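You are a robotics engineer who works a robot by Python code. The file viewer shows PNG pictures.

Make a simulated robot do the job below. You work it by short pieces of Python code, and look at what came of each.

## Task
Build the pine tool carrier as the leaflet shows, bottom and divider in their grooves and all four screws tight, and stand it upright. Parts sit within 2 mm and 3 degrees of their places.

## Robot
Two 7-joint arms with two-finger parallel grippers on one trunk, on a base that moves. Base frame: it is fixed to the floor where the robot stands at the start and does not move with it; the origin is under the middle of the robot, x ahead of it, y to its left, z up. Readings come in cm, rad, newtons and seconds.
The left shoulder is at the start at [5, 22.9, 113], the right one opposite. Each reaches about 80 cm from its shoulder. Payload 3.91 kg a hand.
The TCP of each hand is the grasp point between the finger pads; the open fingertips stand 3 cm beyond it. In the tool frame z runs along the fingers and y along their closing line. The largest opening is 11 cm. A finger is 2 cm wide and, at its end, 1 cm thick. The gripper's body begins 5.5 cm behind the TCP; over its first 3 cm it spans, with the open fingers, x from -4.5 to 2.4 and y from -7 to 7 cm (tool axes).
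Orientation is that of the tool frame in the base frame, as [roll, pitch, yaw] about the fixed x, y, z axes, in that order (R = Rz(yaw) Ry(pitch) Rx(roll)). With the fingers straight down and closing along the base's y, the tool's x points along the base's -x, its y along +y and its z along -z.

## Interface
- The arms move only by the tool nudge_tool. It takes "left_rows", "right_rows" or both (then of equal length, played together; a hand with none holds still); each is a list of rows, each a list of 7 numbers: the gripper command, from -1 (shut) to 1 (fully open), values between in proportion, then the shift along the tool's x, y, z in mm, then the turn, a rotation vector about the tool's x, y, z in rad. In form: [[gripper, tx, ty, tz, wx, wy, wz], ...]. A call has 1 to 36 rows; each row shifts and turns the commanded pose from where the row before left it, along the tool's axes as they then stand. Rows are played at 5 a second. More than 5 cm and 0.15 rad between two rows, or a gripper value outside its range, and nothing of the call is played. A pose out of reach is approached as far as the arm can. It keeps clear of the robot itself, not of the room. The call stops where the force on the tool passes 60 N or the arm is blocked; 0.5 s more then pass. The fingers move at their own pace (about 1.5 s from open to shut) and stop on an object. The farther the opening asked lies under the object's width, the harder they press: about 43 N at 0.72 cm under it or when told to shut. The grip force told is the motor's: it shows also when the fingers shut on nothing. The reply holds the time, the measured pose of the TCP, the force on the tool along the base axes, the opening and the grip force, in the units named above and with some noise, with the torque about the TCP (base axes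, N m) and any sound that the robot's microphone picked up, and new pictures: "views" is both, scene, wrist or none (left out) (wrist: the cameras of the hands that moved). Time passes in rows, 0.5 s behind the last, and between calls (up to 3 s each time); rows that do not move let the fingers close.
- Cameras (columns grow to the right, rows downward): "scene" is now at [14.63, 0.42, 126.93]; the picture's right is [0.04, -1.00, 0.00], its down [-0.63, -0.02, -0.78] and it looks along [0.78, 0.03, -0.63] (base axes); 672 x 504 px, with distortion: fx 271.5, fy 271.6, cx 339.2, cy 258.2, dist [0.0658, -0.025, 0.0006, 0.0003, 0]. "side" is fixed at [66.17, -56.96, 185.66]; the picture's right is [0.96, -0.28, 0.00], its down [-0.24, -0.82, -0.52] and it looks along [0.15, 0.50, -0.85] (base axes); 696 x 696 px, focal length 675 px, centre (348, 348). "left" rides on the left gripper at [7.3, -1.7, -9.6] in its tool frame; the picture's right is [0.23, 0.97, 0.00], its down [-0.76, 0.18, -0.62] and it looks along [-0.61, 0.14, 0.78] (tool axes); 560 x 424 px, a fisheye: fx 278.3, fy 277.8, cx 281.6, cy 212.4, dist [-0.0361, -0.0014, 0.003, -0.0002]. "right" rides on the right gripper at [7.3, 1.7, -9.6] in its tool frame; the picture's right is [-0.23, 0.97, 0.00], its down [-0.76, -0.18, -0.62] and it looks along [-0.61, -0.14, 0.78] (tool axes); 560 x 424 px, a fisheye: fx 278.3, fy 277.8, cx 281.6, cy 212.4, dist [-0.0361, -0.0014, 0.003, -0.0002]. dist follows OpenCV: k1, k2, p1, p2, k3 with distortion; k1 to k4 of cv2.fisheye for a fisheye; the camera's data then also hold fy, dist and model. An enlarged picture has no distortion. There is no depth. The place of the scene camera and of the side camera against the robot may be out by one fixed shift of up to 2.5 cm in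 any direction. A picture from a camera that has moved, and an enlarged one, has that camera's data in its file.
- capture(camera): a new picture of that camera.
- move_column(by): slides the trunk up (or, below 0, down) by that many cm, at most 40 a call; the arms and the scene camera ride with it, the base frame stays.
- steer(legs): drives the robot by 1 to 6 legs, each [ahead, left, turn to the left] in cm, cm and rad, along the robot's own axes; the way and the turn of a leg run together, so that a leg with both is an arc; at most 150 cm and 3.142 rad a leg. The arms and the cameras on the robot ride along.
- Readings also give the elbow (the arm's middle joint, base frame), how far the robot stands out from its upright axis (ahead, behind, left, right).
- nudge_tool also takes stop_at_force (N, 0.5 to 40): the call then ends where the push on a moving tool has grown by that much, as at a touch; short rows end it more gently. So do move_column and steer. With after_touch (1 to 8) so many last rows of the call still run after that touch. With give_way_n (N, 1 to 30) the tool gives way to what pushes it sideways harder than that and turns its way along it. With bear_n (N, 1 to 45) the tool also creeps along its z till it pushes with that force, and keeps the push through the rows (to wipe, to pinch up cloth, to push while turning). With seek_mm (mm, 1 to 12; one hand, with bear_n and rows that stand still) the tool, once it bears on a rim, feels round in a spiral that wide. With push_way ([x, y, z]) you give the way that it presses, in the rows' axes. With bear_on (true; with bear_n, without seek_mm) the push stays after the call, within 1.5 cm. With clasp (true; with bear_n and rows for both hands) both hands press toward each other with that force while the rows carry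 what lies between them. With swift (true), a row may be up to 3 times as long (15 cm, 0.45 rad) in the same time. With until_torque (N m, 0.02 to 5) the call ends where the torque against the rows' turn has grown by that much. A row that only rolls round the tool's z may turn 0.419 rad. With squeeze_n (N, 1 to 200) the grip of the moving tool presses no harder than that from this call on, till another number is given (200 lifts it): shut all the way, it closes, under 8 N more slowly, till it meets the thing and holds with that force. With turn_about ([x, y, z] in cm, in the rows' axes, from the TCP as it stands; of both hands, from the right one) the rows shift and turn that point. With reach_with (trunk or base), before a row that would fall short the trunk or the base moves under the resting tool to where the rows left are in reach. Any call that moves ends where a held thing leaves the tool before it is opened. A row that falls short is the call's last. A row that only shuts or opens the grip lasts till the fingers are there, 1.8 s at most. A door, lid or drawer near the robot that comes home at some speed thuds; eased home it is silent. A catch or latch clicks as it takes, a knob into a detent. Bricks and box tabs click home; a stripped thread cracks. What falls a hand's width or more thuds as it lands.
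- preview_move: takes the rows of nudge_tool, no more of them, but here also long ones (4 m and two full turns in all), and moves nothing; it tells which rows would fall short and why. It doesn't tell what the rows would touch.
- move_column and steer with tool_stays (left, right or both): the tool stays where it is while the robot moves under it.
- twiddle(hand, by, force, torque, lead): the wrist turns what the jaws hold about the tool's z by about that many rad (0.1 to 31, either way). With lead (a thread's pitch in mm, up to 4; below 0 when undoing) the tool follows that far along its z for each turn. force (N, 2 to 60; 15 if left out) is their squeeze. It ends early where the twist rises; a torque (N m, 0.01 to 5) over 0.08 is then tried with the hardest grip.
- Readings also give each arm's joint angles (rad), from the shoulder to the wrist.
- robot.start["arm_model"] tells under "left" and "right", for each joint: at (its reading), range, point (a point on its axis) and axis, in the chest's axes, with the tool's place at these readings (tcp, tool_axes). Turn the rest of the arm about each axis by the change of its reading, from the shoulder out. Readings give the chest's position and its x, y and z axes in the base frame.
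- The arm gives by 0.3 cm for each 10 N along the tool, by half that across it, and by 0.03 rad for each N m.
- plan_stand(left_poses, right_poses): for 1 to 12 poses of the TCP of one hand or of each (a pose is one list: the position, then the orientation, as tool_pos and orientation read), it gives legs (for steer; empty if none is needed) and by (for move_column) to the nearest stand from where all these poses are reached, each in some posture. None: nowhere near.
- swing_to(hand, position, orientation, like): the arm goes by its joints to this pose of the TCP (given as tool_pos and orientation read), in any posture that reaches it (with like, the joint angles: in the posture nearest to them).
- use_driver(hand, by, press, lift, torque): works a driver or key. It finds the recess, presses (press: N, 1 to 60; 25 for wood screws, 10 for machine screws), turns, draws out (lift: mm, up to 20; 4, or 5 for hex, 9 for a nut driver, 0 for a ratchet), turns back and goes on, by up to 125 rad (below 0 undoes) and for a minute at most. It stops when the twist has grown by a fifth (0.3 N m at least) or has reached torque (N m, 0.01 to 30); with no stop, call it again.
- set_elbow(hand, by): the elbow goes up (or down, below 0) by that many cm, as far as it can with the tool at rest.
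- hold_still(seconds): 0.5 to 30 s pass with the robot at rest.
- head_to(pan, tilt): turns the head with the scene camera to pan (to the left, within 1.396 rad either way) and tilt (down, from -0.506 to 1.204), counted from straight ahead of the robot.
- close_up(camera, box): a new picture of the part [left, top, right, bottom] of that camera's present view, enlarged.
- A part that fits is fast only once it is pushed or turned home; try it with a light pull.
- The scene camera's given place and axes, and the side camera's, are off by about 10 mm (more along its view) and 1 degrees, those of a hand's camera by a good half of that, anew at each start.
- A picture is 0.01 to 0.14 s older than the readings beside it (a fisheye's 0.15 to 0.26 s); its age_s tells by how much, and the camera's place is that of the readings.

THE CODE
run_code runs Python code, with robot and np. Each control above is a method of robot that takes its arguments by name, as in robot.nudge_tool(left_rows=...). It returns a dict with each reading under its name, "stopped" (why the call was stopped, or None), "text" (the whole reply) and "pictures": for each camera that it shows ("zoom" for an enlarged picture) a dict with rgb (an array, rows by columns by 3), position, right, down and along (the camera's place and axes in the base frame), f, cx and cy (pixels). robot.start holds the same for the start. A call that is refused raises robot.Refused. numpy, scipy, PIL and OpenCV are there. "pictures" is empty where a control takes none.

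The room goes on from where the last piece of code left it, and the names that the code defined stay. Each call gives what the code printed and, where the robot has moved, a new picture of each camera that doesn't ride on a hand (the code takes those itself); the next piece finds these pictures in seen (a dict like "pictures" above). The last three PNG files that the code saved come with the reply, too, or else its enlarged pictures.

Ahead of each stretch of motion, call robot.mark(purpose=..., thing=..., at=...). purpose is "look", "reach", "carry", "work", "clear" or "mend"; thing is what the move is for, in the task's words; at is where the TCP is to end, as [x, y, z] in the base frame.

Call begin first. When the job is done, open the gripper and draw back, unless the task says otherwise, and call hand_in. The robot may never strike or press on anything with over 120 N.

Request:
begin()

```text
The code runs in /workdir/runs/start0.
clock: 0.0
left_tool_pos: [34.73, 6.09, 107.14]
left_orientation: [-3.141, 0.0, 3.14]
left_force: [0.6, 0.1, -0.4]
left_wrist_torque: [0.03, 0.02, 0.01]
left_width: 10.99
left_gripper_force: 0.1
left_joint angles: [1.681, 0.45, -1.241, 1.991, 1.826, -1.871, 1.597]
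left_elbow: [33.54, 34.86, 116.87]
right_tool_pos: [37.4, -33.58, 106.15]
right_orientation: [3.141, 0.0, -3.14]
right_force: [-0.9, -0.6, 0.5]
right_wrist_torque: [-0.01, -0.02, -0.02]
right_width: 10.98
right_gripper_force: 0.1
right_joint angles: [-0.318, 2.1, 0.459, 2.007, -1.077, 1.443, -2.534]
right_elbow: [11.5, -49.54, 128.17]
trunk travel left (down, up): [-35.0, 15.3]
robot x, y, heading: [-0.03, 0.41, 0.003]
stands out: [42.1, 29.5, 41.0, 56.6]
chest position: [0.07, 0.13, 113.02]
chest axes: [[1.0, 0.0, 0.0], [0.0, 1.0, 0.0], [0.0, 0.0, 1.0]]
head pan, tilt: [0.035, 0.677]
at 0 s; pictures: scene, side
```

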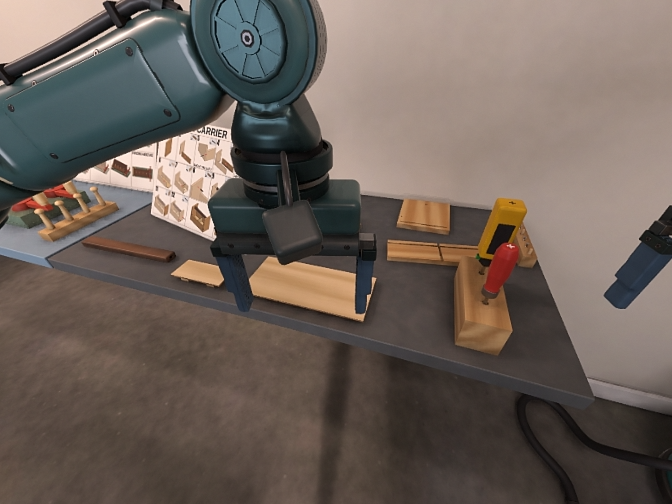

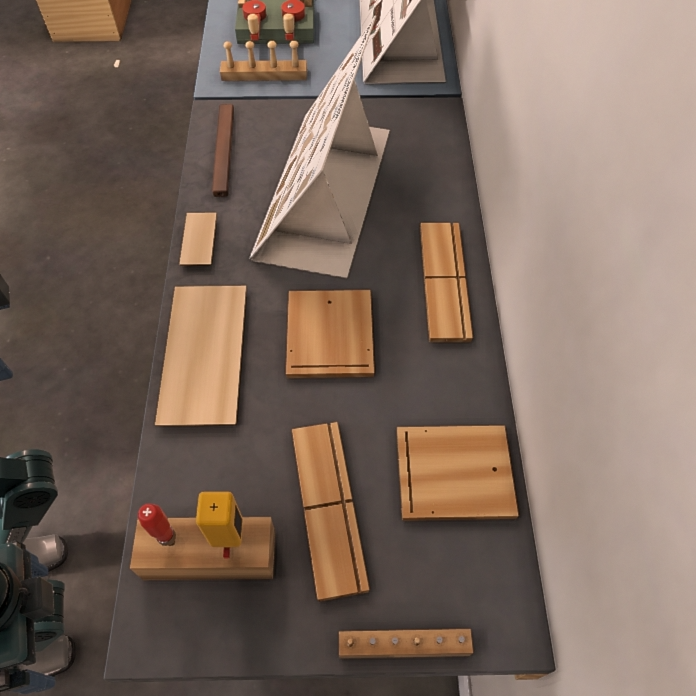

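```python
import numpy as np, cv2, json
from PIL import Image
print(robot.start.keys())
print(json.dumps(robot.start['arm_model'],default=str)[:4000])
for k,v in robot.start['pictures'].items():
    print(k,{a:b for a,b in v.items() if a!='rgb'})
r=robot.close_up(camera='scene',box=[140,115,250,245])
print(r['text'])
Image.fromarray(r['pictures']['zoom']['rgb']).save('z1.png')
print({a:b for a,b in r['pictures']['zoom'].items() if a!='rgb'})
r=robot.close_up(camera='side',box=[270,400,540,670])
Image.fromarray(r['pictures']['zoom']['rgb']).save('z2.png')
r=robot.close_up(camera='side',box=[140,90,490,440])
Image.fromarray(r['pictures']['zoom']['rgb']).save('z3.png')
```

```text
dict_keys(['stopped', 'text', 'clock', 'left_tool_pos', 'left_orientation', 'left_force', 'left_wrist_torque', 'left_width', 'left_gripper_force', 'left_joint angles', 'left_elbow', 'right_tool_pos', 'right_orientation', 'right_force', 'right_wrist_torque', 'right_width', 'right_gripper_force', 'right_joint angles', 'right_elbow', 'trunk travel left (down, up)', 'robot x, y, heading', 'stands out', 'chest position', 'chest axes', 'head pan, tilt', 'pictures', 'arm_model'])
{"left": {"at": [1.68075, 0.45012, -1.24041, 1.99055, 1.82527, -1.87029, 1.59645], "range": [[-1.15192, 2.96706], [-0.40143, 2.56563], [-2.56563, 2.56563], [0.03491, 2.51327], [-2.86234, 2.86234], [-2.00713, 2.00713], [-3.00197, 3.00197]], "point": [[5.0, 16.46, 0.0], [5.0, 22.9, 0.0], [13.32, 26.95, 0.92], [33.49, 34.68, 3.8], [35.2, 25.62, 7.12], [34.72, 6.13, 13.14], [34.71, 6.13, 7.64]], "axis": [[0.0, -1.0, 0.0], [-0.1098, 0.0, 0.994], [-0.895, -0.4351, -0.0988], [0.2441, -0.2921, -0.9247], [0.0238, 0.9551, -0.2954], [-0.9997, 0.025, 0.0004], [0.0005, 0.0005, 1.0]], "slides": [false, false, false, false, false, false, false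], "tcp": [34.71, 6.12, -5.86], "tool_axes": [[-1.0, -0.0006, 0.0005], [-0.0006, 1.0, -0.0005], [-0.0005, -0.0005, -1.0]]}, "right": {"at": [-0.3173, 2.09963, 0.45972, 2.00626, -1.07669, 1.44426, -2.53335], "range": [[-1.15192, 2.96706], [-0.40143, 2.56563], [-2.56563, 2.56563], [0.03491, 2.51327], [-2.86234, 2.86234], [-2.00713, 2.00713], [-3.00197, 3.00197]], "point": [[5.0, -16.46, 0.0], [5.0, -22.9, 0.0], [6.46, -30.93, 4.46], [11.82, -49.22, 15.03], [20.74, -45.15, 14.76], [37.34, -33.58, 12.19], [37.35, -33.57, 6.69]], "axis": [[0.0, -1.0, 0.0], [-0.9501, 0.0, 0.312], [0.1575, -0.8634, 0.4794], [-0.1801, 0.4522, 0.8736], [0.8139, 0.5672, -0.1258], [-0.5717, 0.8204, 0.0004], [0.0001, 0.0005, -1.0]], "slides": [false, false, false, false, false, false, false], "tcp": [37.35, -33.57, -6.81], "tool_axes": [[-1.0, -0.0004, -0.0001], [-0.0004, 1.0, 0.0005], [0.0001, 0.0005, -1.0]]}}
scene {'position': array([ 14.63,   0.42, 126.93]), 'right': array([ 0.0355, -0.9994,  0.    ]), 'down': array([-0.626 , -0.0222, -0.7795]), 'along': array([ 0.779 ,  0.0277, -0.6264]), 'f': 271.5, 'cx': 339.2, 'cy': 258.2, 'fy': 271.6, 'dist': array([ 0.0658, -0.025 ,  0.0006,  0.0003,  0.    ]), 'model': 'radial', 'age_s': 0.032}
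right {'position': array([ 30.02, -31.74, 115.71]), 'right': array([2.257e-01, 9.742e-01, 6.000e-04]), 'down': array([ 0.7611, -0.1767,  0.6241]), 'along': array([ 0.6081, -0.1404, -0.7814]), 'f': 278.3, 'cx': 281.6, 'cy': 212.4, 'fy': 277.8, 'dist': array([-0.0361, -0.0014,  0.003 , -0.0002]), 'model': 'fisheye', 'age_s': 0.202}
left {'position': array([ 27.26,   4.46, 116.68]), 'right': array([-0.2262,  0.9741, -0.0011]), 'down': array([0.7617, 0.1776, 0.6232]), 'along': array([ 0.6073,  0.1401, -0.7821]), 'f': 278.3, 'cx': 281.6, 'cy': 212.4, 'fy': 277.8, 'dist': array([-0.0361, -0.0014,  0.003 , -0.0002]), 'model': 'fisheye', 'age_s': 0.201}
side {'position': array([ 66.17, -56.96, 185.66]), 'right': array([ 0.9607, -0.2776,  0.    ]), 'down': array([-0.2365, -0.8187, -0.5232]), 'along': array([ 0.1452,  0.5027, -0.8522]), 'f': 674.9, 'cx': 348.0, 'cy': 348.0, 'age_s': 0.101}
3.97 times; it has an f, cx and cy of its own
{'position': array([ 14.63,   0.42, 126.93]), 'right': array([ 0.0355, -0.9994,  0.    ]), 'down': array([-0.626 , -0.0222, -0.7795]), 'along': array([ 0.779 ,  0.0277, -0.6264]), 'f': 1077.0, 'cx': 894.3, 'cy': 556.9, 'age_s': 0.032}
at 0 s; pictures: z1.png, z2.png, z3.png
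```

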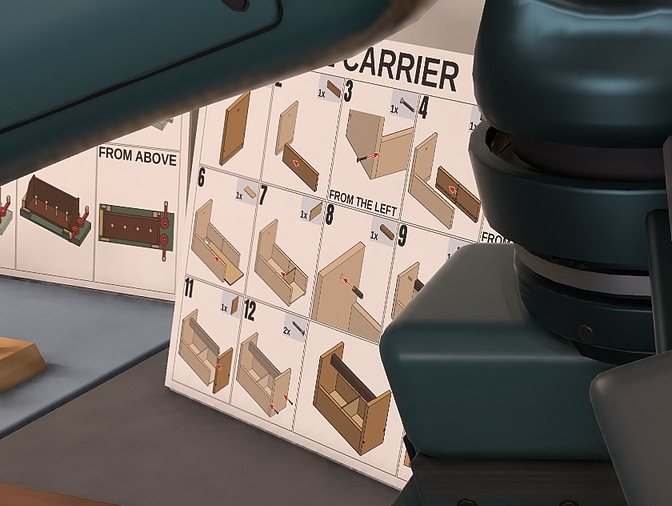

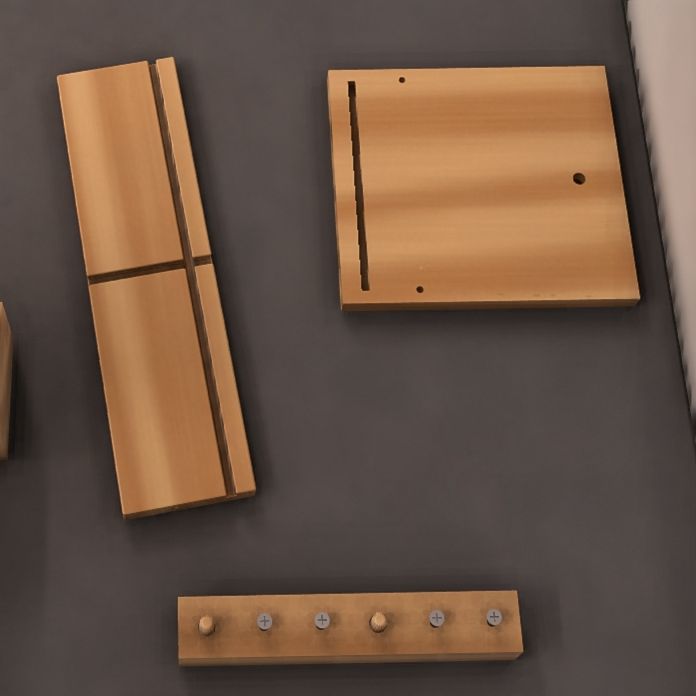

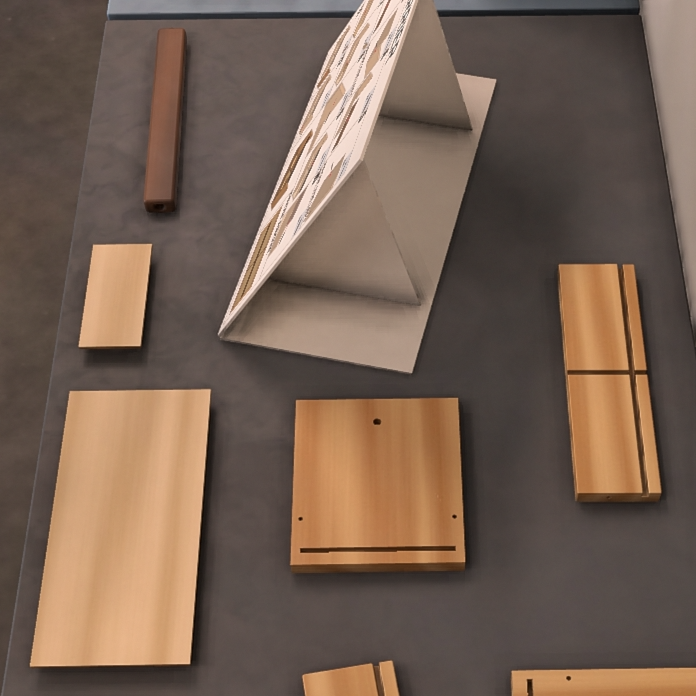

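```python
for c in ['left','right']:
    r=robot.capture(camera=c)
    Image.fromarray(r['pictures'][c]['rgb']).save(c+'.png')
r=robot.close_up(camera='side',box=[120,470,290,600])
Image.fromarray(r['pictures']['zoom']['rgb']).save('z3.png')
```

```text
at 0 s; pictures: left.png, right.png, z3.png
```

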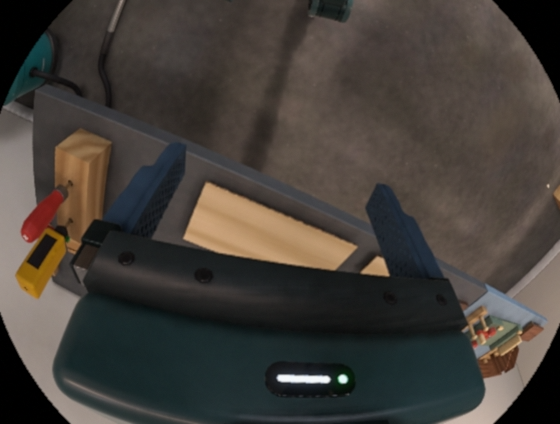

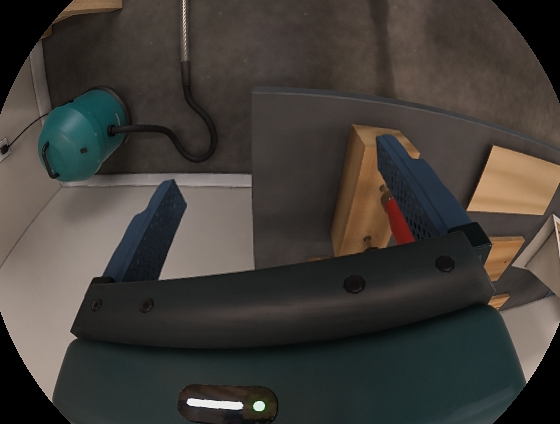

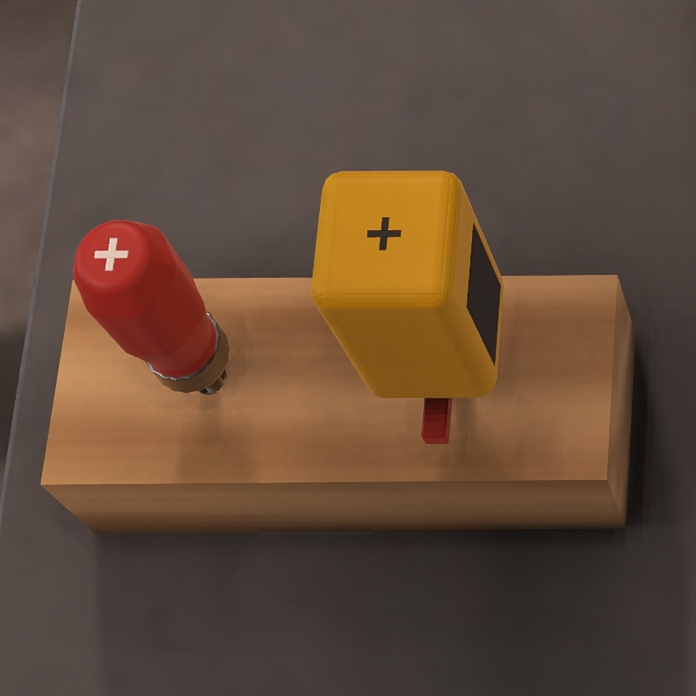

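```python
from scipy.spatial.transform import Rotation as Rot
np.set_printoptions(precision=2,suppress=True,linewidth=150)
def ray(p,uv):
    u,v=uv
    fx=p['f']; fy=p.get('fy',fx)
    K=np.array([[fx,0,p['cx']],[0,fy,p['cy']],[0,0,1.]])
    pt=np.array([[[u,v]]],float)
    if p.get('model')=='fisheye':
        x,y=cv2.fisheye.undistortPoints(pt,K,np.array(p['dist'],float))[0,0]
    elif p.get('model')=='radial':
        x,y=cv2.undistortPoints(pt,K,np.array(p['dist'],float))[0,0]
    else:
        x,y=(u-p['cx'])/fx,(v-p['cy'])/fy
    d=x*np.array(p['right'])+y*np.array(p['down'])+np.array(p['along'])
    return np.array(p['position'],float),d/np.linalg.norm(d)
def onz(p,uv,z):
    o,d=ray(p,uv); return o+d*(z-o[2])/d[2]
def tri(*obs):
    A=np.zeros((3,3));b=np.zeros(3);rs=[]
    for p,uv in obs:
        o,d=ray(p,uv);M=np.eye(3)-np.outer(d,d);A+=M;b+=M@o;rs.append((o,M))
    X=np.linalg.solve(A,b)
    return X,[round(float(np.linalg.norm(M@(X-o))),2) for o,M in rs]
def proj(p,X):
    X=np.atleast_2d(np.array(X,float))-np.array(p['position'])
    c=np.stack([X@np.array(p['right']),X@np.array(p['down']),X@np.array(p['along'])],1)
    fx=p['f']; fy=p.get('fy',fx)
    K=np.array([[fx,0,p['cx']],[0,fy,p['cy']],[0,0,1.]])
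    if p.get('model')=='fisheye':
        return cv2.fisheye.projectPoints(c[None],np.zeros(3),np.zeros(3),K,np.array(p['dist'],float))[0][0]
    if p.get('model')=='radial':
        return cv2.projectPoints(c,np.zeros(3),np.zeros(3),K,np.array(p['dist'],float))[0][:,0]
    return np.stack([c[:,0]/c[:,2]*fx+p['cx'],c[:,1]/c[:,2]*fy+p['cy']],1)
P0=robot.start['pictures']
S=P0['scene'];D=P0['side']
for n,a,b in [('table corner',(593,398),(105,679)),('bottom c',(364,319),(156,424)),('bottom c2',(377,278),(237,424)),('end2 far right',(450,204),(518,517)),('end2 near right',(449,229),(402,517)),('block',(513,332),(132,569)),('table far left',(47,260),(195,98))]:
    print(n,tri((S,a),(D,b)))
```

```text
table corner (array([ 36.71, -38.24,  82.48]), [0.01, 0.01])
bottom c (array([48.87, -2.96, 84.59]), [0.3, 0.3])
bottom c2 (array([61.57, -6.39, 83.84]), [0.42, 0.42])
end2 far right (array([100.05, -33.65,  83.19]), [0.49, 0.49])
end2 near right (array([ 82.87, -28.68,  83.96]), [0.24, 0.24])
block (array([ 43.48, -26.64,  89.32]), [0.18, 0.18])
table far left (array([68.72, 79.  , 81.37]), [1.03, 1.03])
at 0 s; pictures: none, as the robot has not moved
```

```python
def zoom(cam,box,name=None,up=1):
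    r=robot.close_up(camera=cam,box=[int(b) for b in box])
    p=r['pictures']['zoom']
    if name:
        im=Image.fromarray(p['rgb'])
        if up!=1: im=im.resize((int(im.width*up),int(im.height*up)),Image.LANCZOS)
        im.save(name)
    return p
a=zoom('scene',[150,125,235,190],'z1.png',1.6)
a=zoom('scene',[145,170,230,240],'z2.png',1.6)
a=zoom('side',[330,610,480,675],'z3.png',1.5)
```

```text
at 0 s; pictures: z1.png, z2.png, z3.png
```

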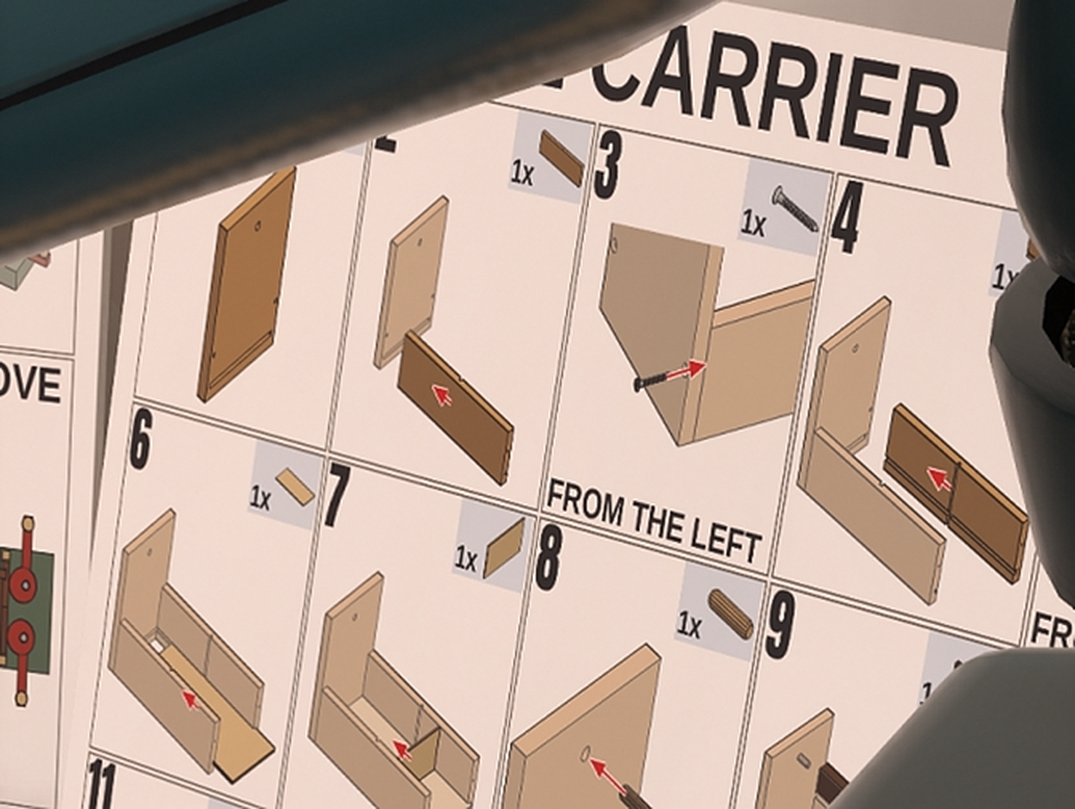

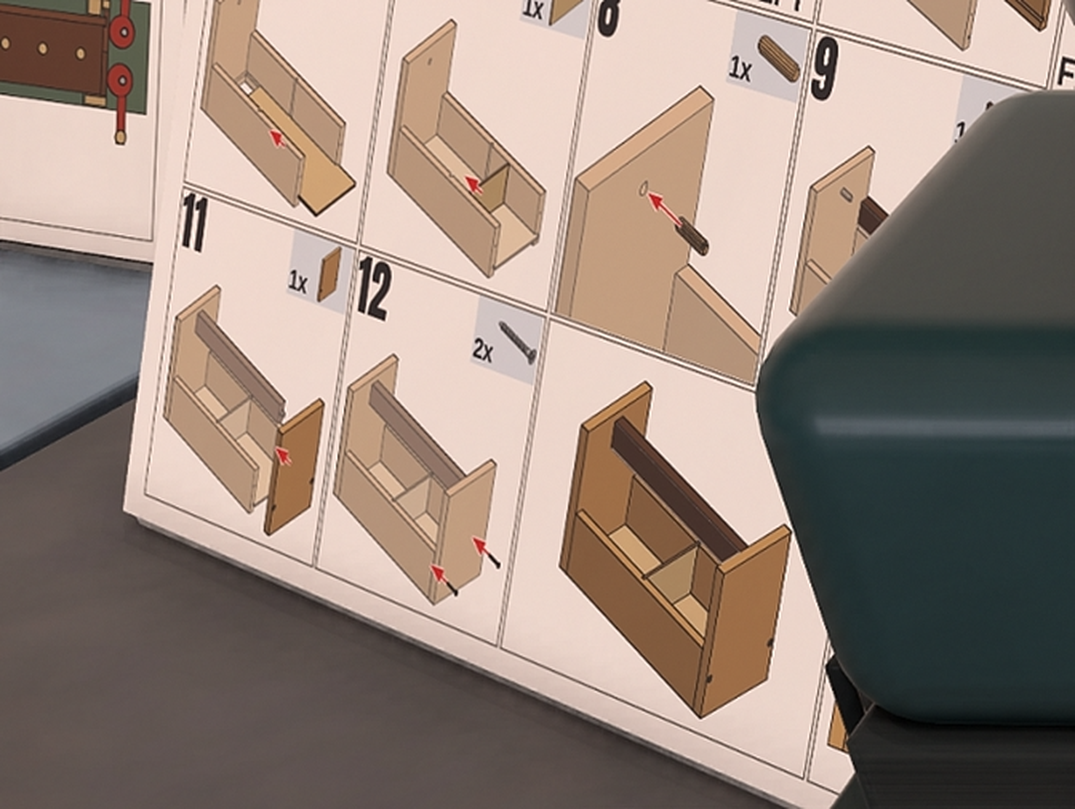

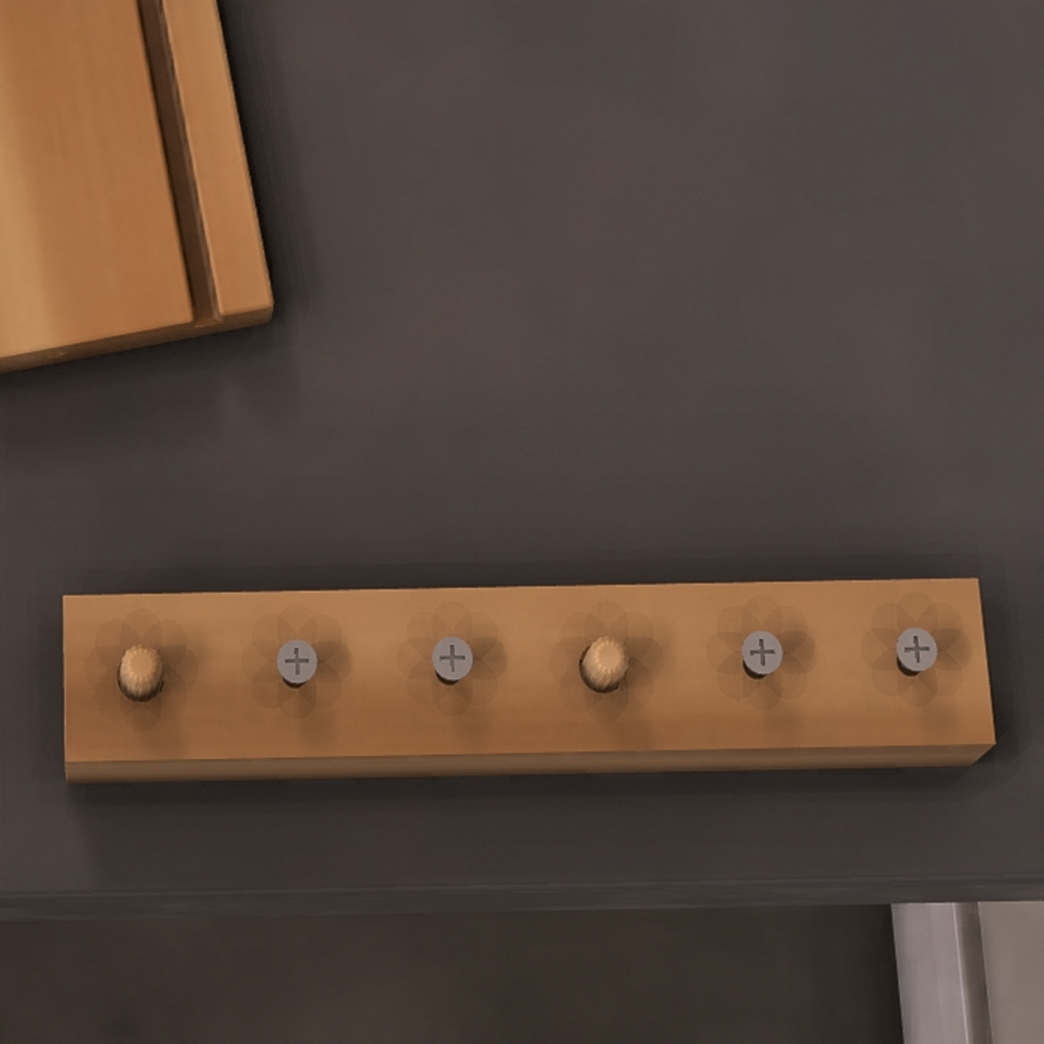

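```python
ZE1=zoom('side',[275,275,391,391],'z1.png',1.5)
ZE2=zoom('side',[390,405,526,541],'z2.png',1.5)
ZS1=zoom('side',[235,415,425,605],'z3.png',1.5)
```

```text
at 0 s; pictures: z1.png, z2.png, z3.png
```

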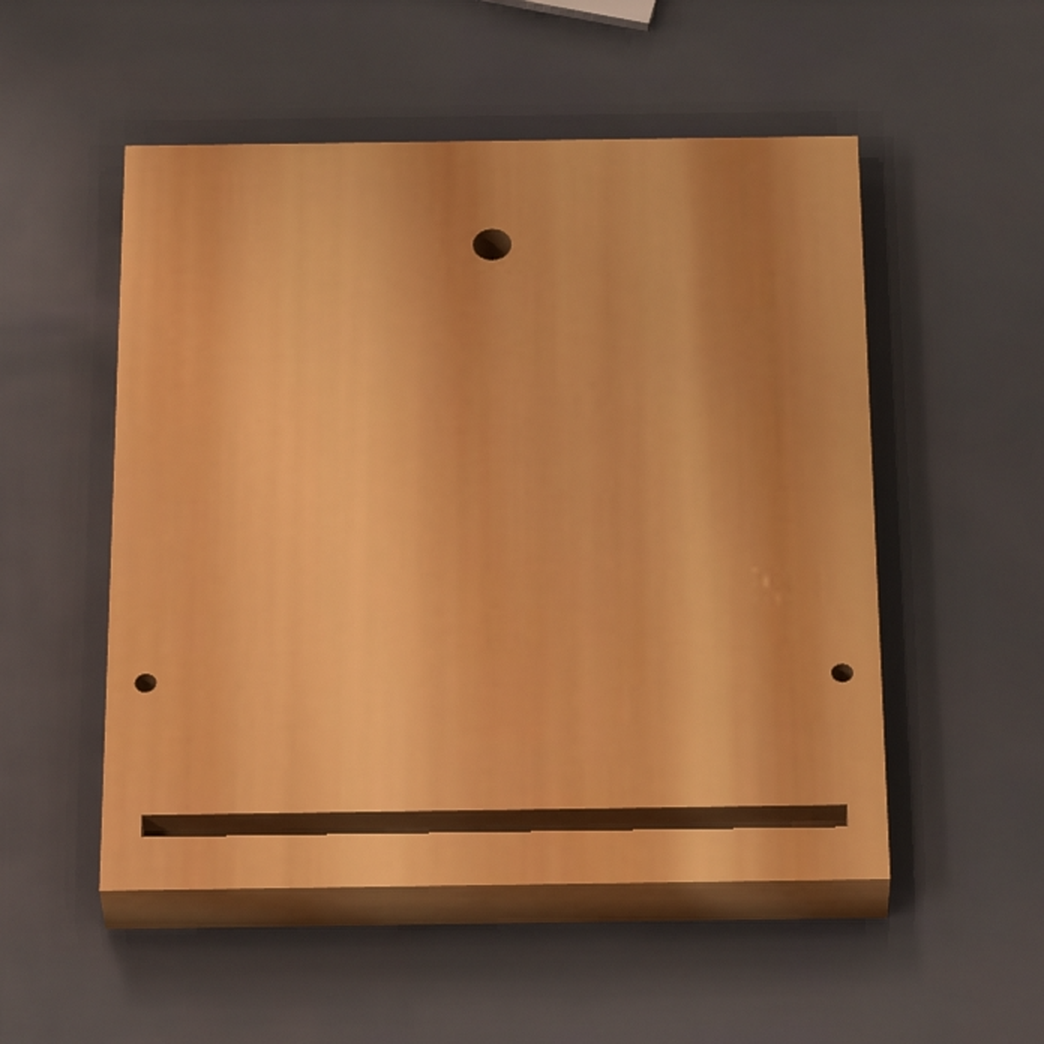

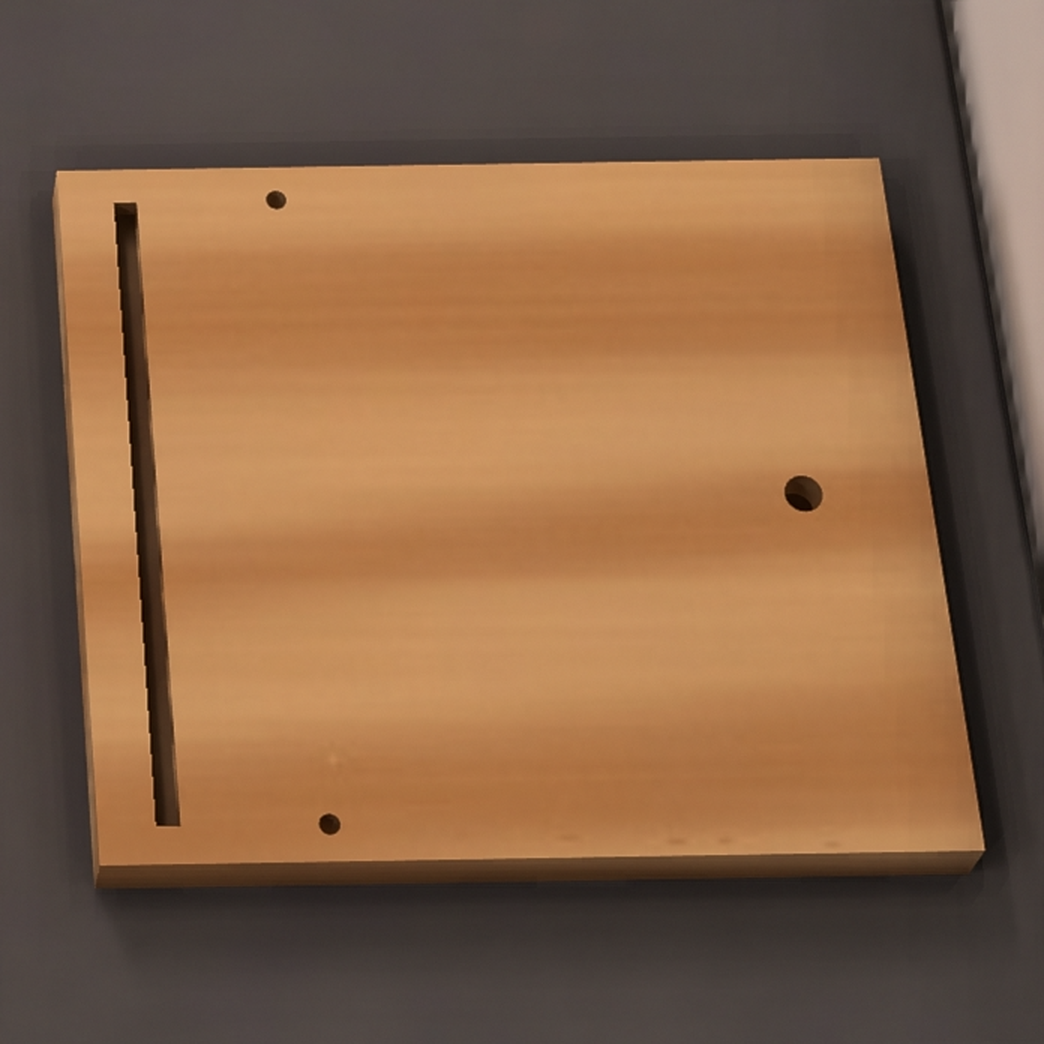

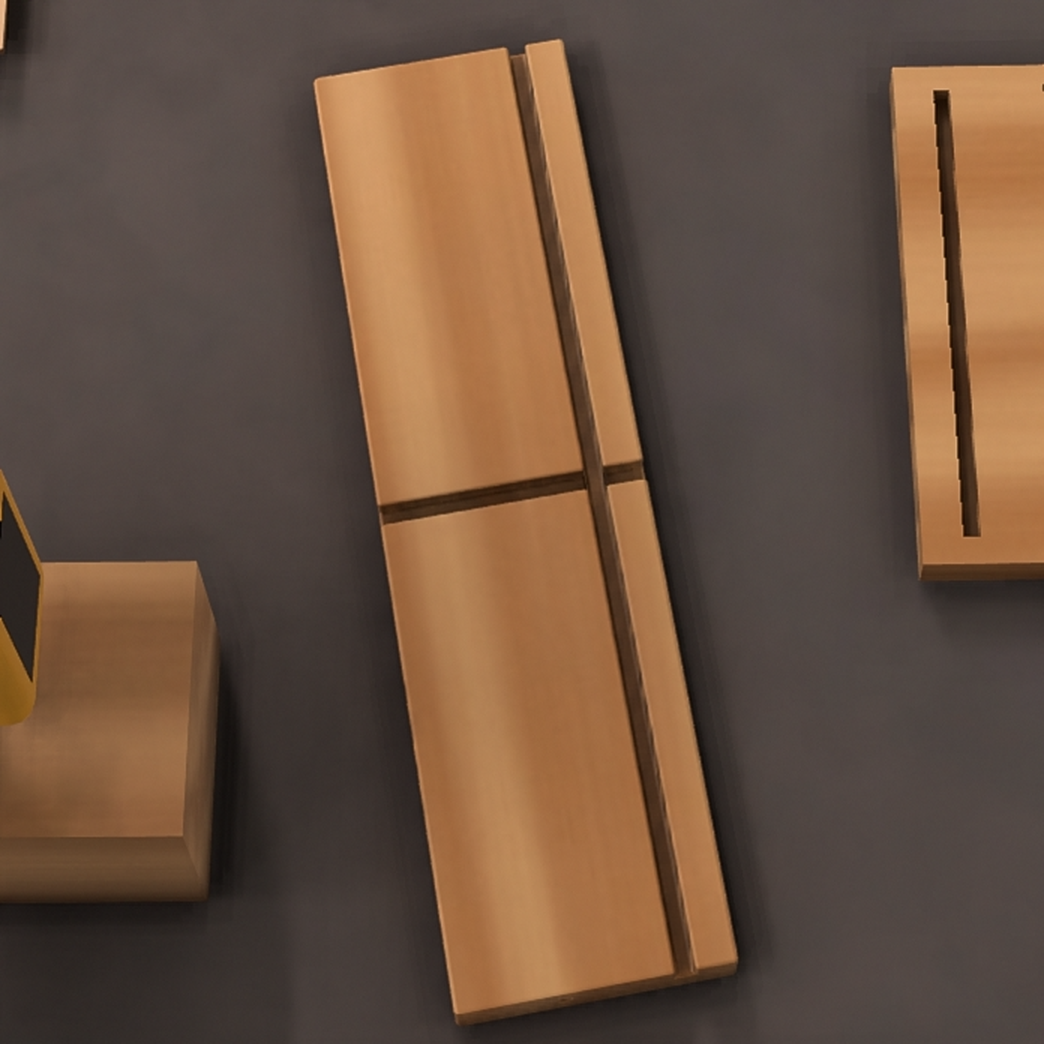

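```python
ZT=82.2
th=np.arctan2(-0.2776,0.9607)
Rt=np.array([[np.cos(th),-np.sin(th),0],[np.sin(th),np.cos(th),0],[0,0,1]])
def T(X): return (Rt.T@np.array(X,float).T).T
def W(X): return (Rt@np.array(X,float).T).T
def pts(p,uvs,z,up=1.5):
    return np.array([onz(p,((u+.5)/up-.5,(v+.5)/up-.5),z) for u,v in uvs])
e1=pts(ZE1,[(125,146),(857,136),(890,879),(100,890),(492,244),(145,683),(842,673),(142,815),(847,805),(847,826),(141,837)],ZT+1.5)
e2=pts(ZE2,[(879,158),(985,850),(99,865),(57,171),(803,493),(276,199),(329,824),(136,203),(180,825),(157,825),(114,204)],ZT+1.5)
s1=pts(ZS1,[(315,80),(562,39),(738,962),(456,1014),(507,48),(526,45),(697,968),(675,973),(379,506),(383,524)],ZT+1.2)
def loc(e,i0,i1):
    a=e[i1]-e[i0];a/=np.linalg.norm(a);b=np.cross([0,0,1],a)
    return np.stack([(e-e[i0])@a,(e-e[i0])@b],1)
print(T(e1));print(loc(e1,3,2));print(T(e2));print(loc(e2,3,2));print(T(s1));print(loc(s1,2,1))
ZS2=zoom('side',[380,215,516,351],'z1.png',1.5)
ZB=zoom('side',[120,275,280,435],'z2.png',1.5)
ZH=zoom('side',[130,95,310,275],'z3.png',1.5)
```

```text
[[68.32 38.71 83.7 ]
 [83.53 38.97 83.7 ]
 [83.86 21.24 83.7 ]
 [68.65 20.99 83.7 ]
 [75.98 36.22 83.7 ]
 [69.31 25.66 83.7 ]
 [83.01 25.89 83.7 ]
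 [69.38 22.66 83.7 ]
 [83.06 22.89 83.7 ]
 [83.05 22.42 83.7 ]
 [69.39 22.17 83.7 ]]
[[-0.05 17.72]
 [15.16 17.73]
 [15.21 -0.  ]
 [ 0.    0.  ]
 [ 7.57 15.11]
 [ 0.73  4.65]
 [14.43  4.66]
 [ 0.76  1.66]
 [14.44  1.66]
 [14.42  1.19]
 [ 0.76  1.16]]
[[105.29  11.18  83.7 ]
 [105.57  -4.02  83.7 ]
 [ 87.8   -4.32  83.7 ]
 [ 87.54  10.87  83.7 ]
 [102.78   3.54  83.7 ]
 [ 92.22  10.22  83.7 ]
 [ 92.46  -3.48  83.7 ]
 [ 89.21  10.12  83.7 ]
 [ 89.46  -3.51  83.7 ]
 [ 89.    -3.51  83.7 ]
 [ 88.74  10.1   83.7 ]]
[[-0.   17.75]
 [15.2  17.77]
 [15.2  -0.  ]
 [ 0.    0.  ]
 [ 7.59 15.11]
 [ 0.74  4.67]
 [14.44  4.67]
 [ 0.78  1.65]
 [14.41  1.68]
 [14.4   1.21]
 [ 0.8   1.18]]
[[ 70.15  10.6   83.4 ]
 [ 77.58  11.96  83.4 ]
 [ 82.48 -14.95  83.4 ]
 [ 75.03 -16.27  83.4 ]
 [ 75.92  11.66  83.4 ]
 [ 76.5   11.76  83.4 ]
 [ 81.39 -15.1   83.4 ]
 [ 80.81 -15.23  83.4 ]
 [ 72.53  -2.55  83.4 ]
 [ 72.66  -3.07  83.4 ]]
[[27.34  7.55]
 [27.35 -0.  ]
 [ 0.    0.  ]
 [ 0.04  7.56]
 [27.35  1.69]
 [27.35  1.11]
 [ 0.04  1.1 ]
 [ 0.02  1.7 ]
 [13.98  7.57]
 [13.44  7.53]]
at 0 s; pictures: z1.png, z2.png, z3.png
```

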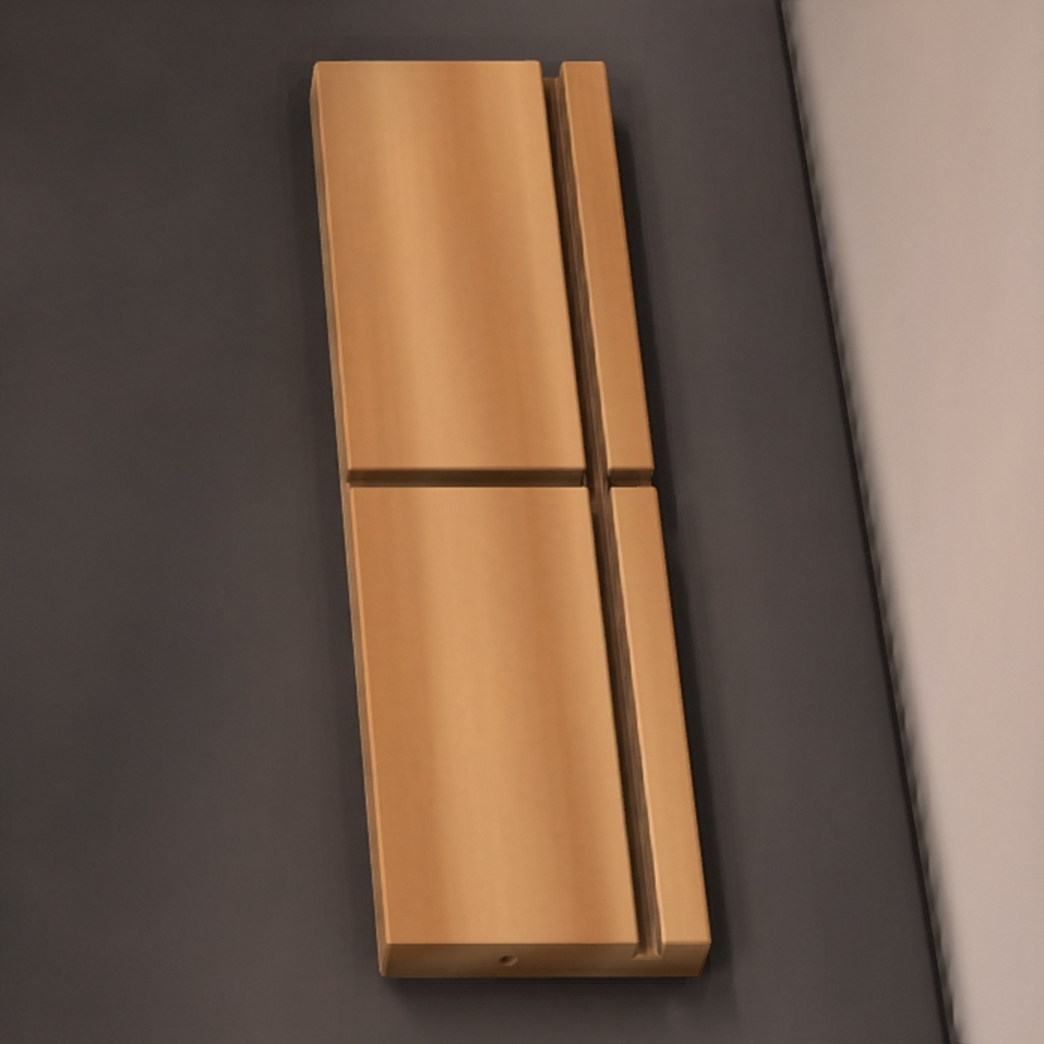

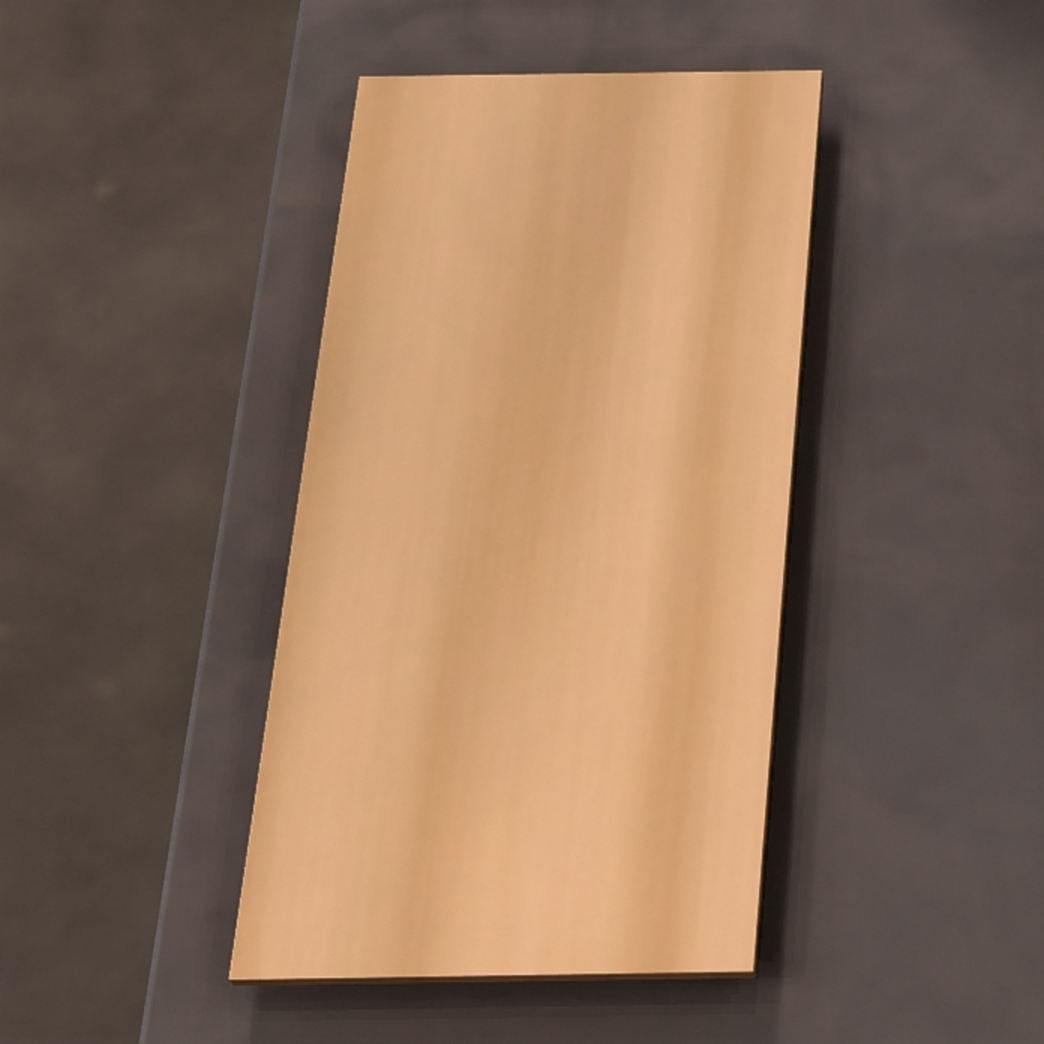

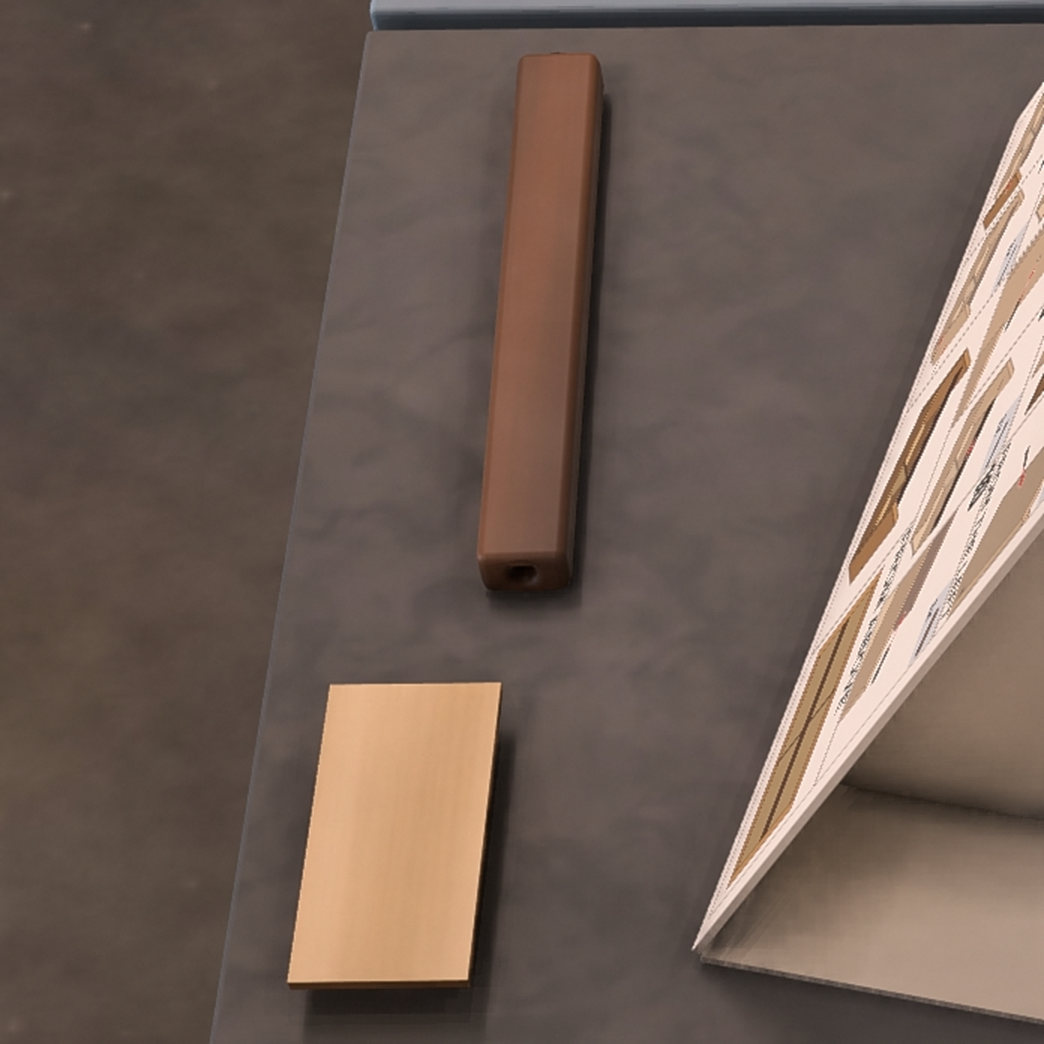

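```python
s2=pts(ZS2,[(313,62),(605,61),(712,941),(385,944)],ZT+1.5)
print(T(s2));print(loc(s2,2,1))
bt=pts(ZB,[(359,76),(822,70),(754,971),(229,979)],ZT+2)
print(T(bt));print(loc(bt,2,1))
dv=pts(ZH,[(329,685),(501,682),(469,981),(288,982)],ZT+2)
print(T(dv));print(loc(dv,2,1))
hd=pts(ZH,[(519,55),(599,55),(567,555),(477,555)],ZT+2.2)
print(T(hd));print(loc(hd,2,1))
ZC1=zoom('scene',[75,215,235,320],'z1.png',1.6)
ZC2=zoom('scene',[235,240,395,340],'z2.png',1.6)
ZC3=zoom('scene',[420,185,560,365],'z3.png',1.6)
```

```text
[[ 93.92  55.58  83.7 ]
 [101.53  55.61  83.7 ]
 [101.7   28.44  83.7 ]
 [ 94.07  28.36  83.7 ]]
[[27.18  7.61]
 [27.17 -0.  ]
 [ 0.    0.  ]
 [-0.04  7.63]]
[[47.04 39.41 84.2 ]
 [60.29 39.62 84.2 ]
 [60.81 11.27 84.2 ]
 [47.57 11.05 84.2 ]]
[[28.39 13.24]
 [28.35  0.  ]
 [ 0.    0.  ]
 [ 0.02 13.25]]
[[46.93 57.79 84.2 ]
 [52.88 57.93 84.2 ]
 [53.17 44.75 84.2 ]
 [47.22 44.71 84.2 ]]
[[13.17  5.95]
 [13.18 -0.  ]
 [ 0.    0.  ]
 [ 0.09  5.95]]
[[50.29 90.47 84.4 ]
 [53.41 90.47 84.4 ]
 [54.66 63.76 84.4 ]
 [51.47 63.76 84.4 ]]
[[26.88  3.12]
 [26.73  0.  ]
 [ 0.    0.  ]
 [ 0.15  3.19]]
at 0 s; pictures: z1.png, z2.png, z3.png
```

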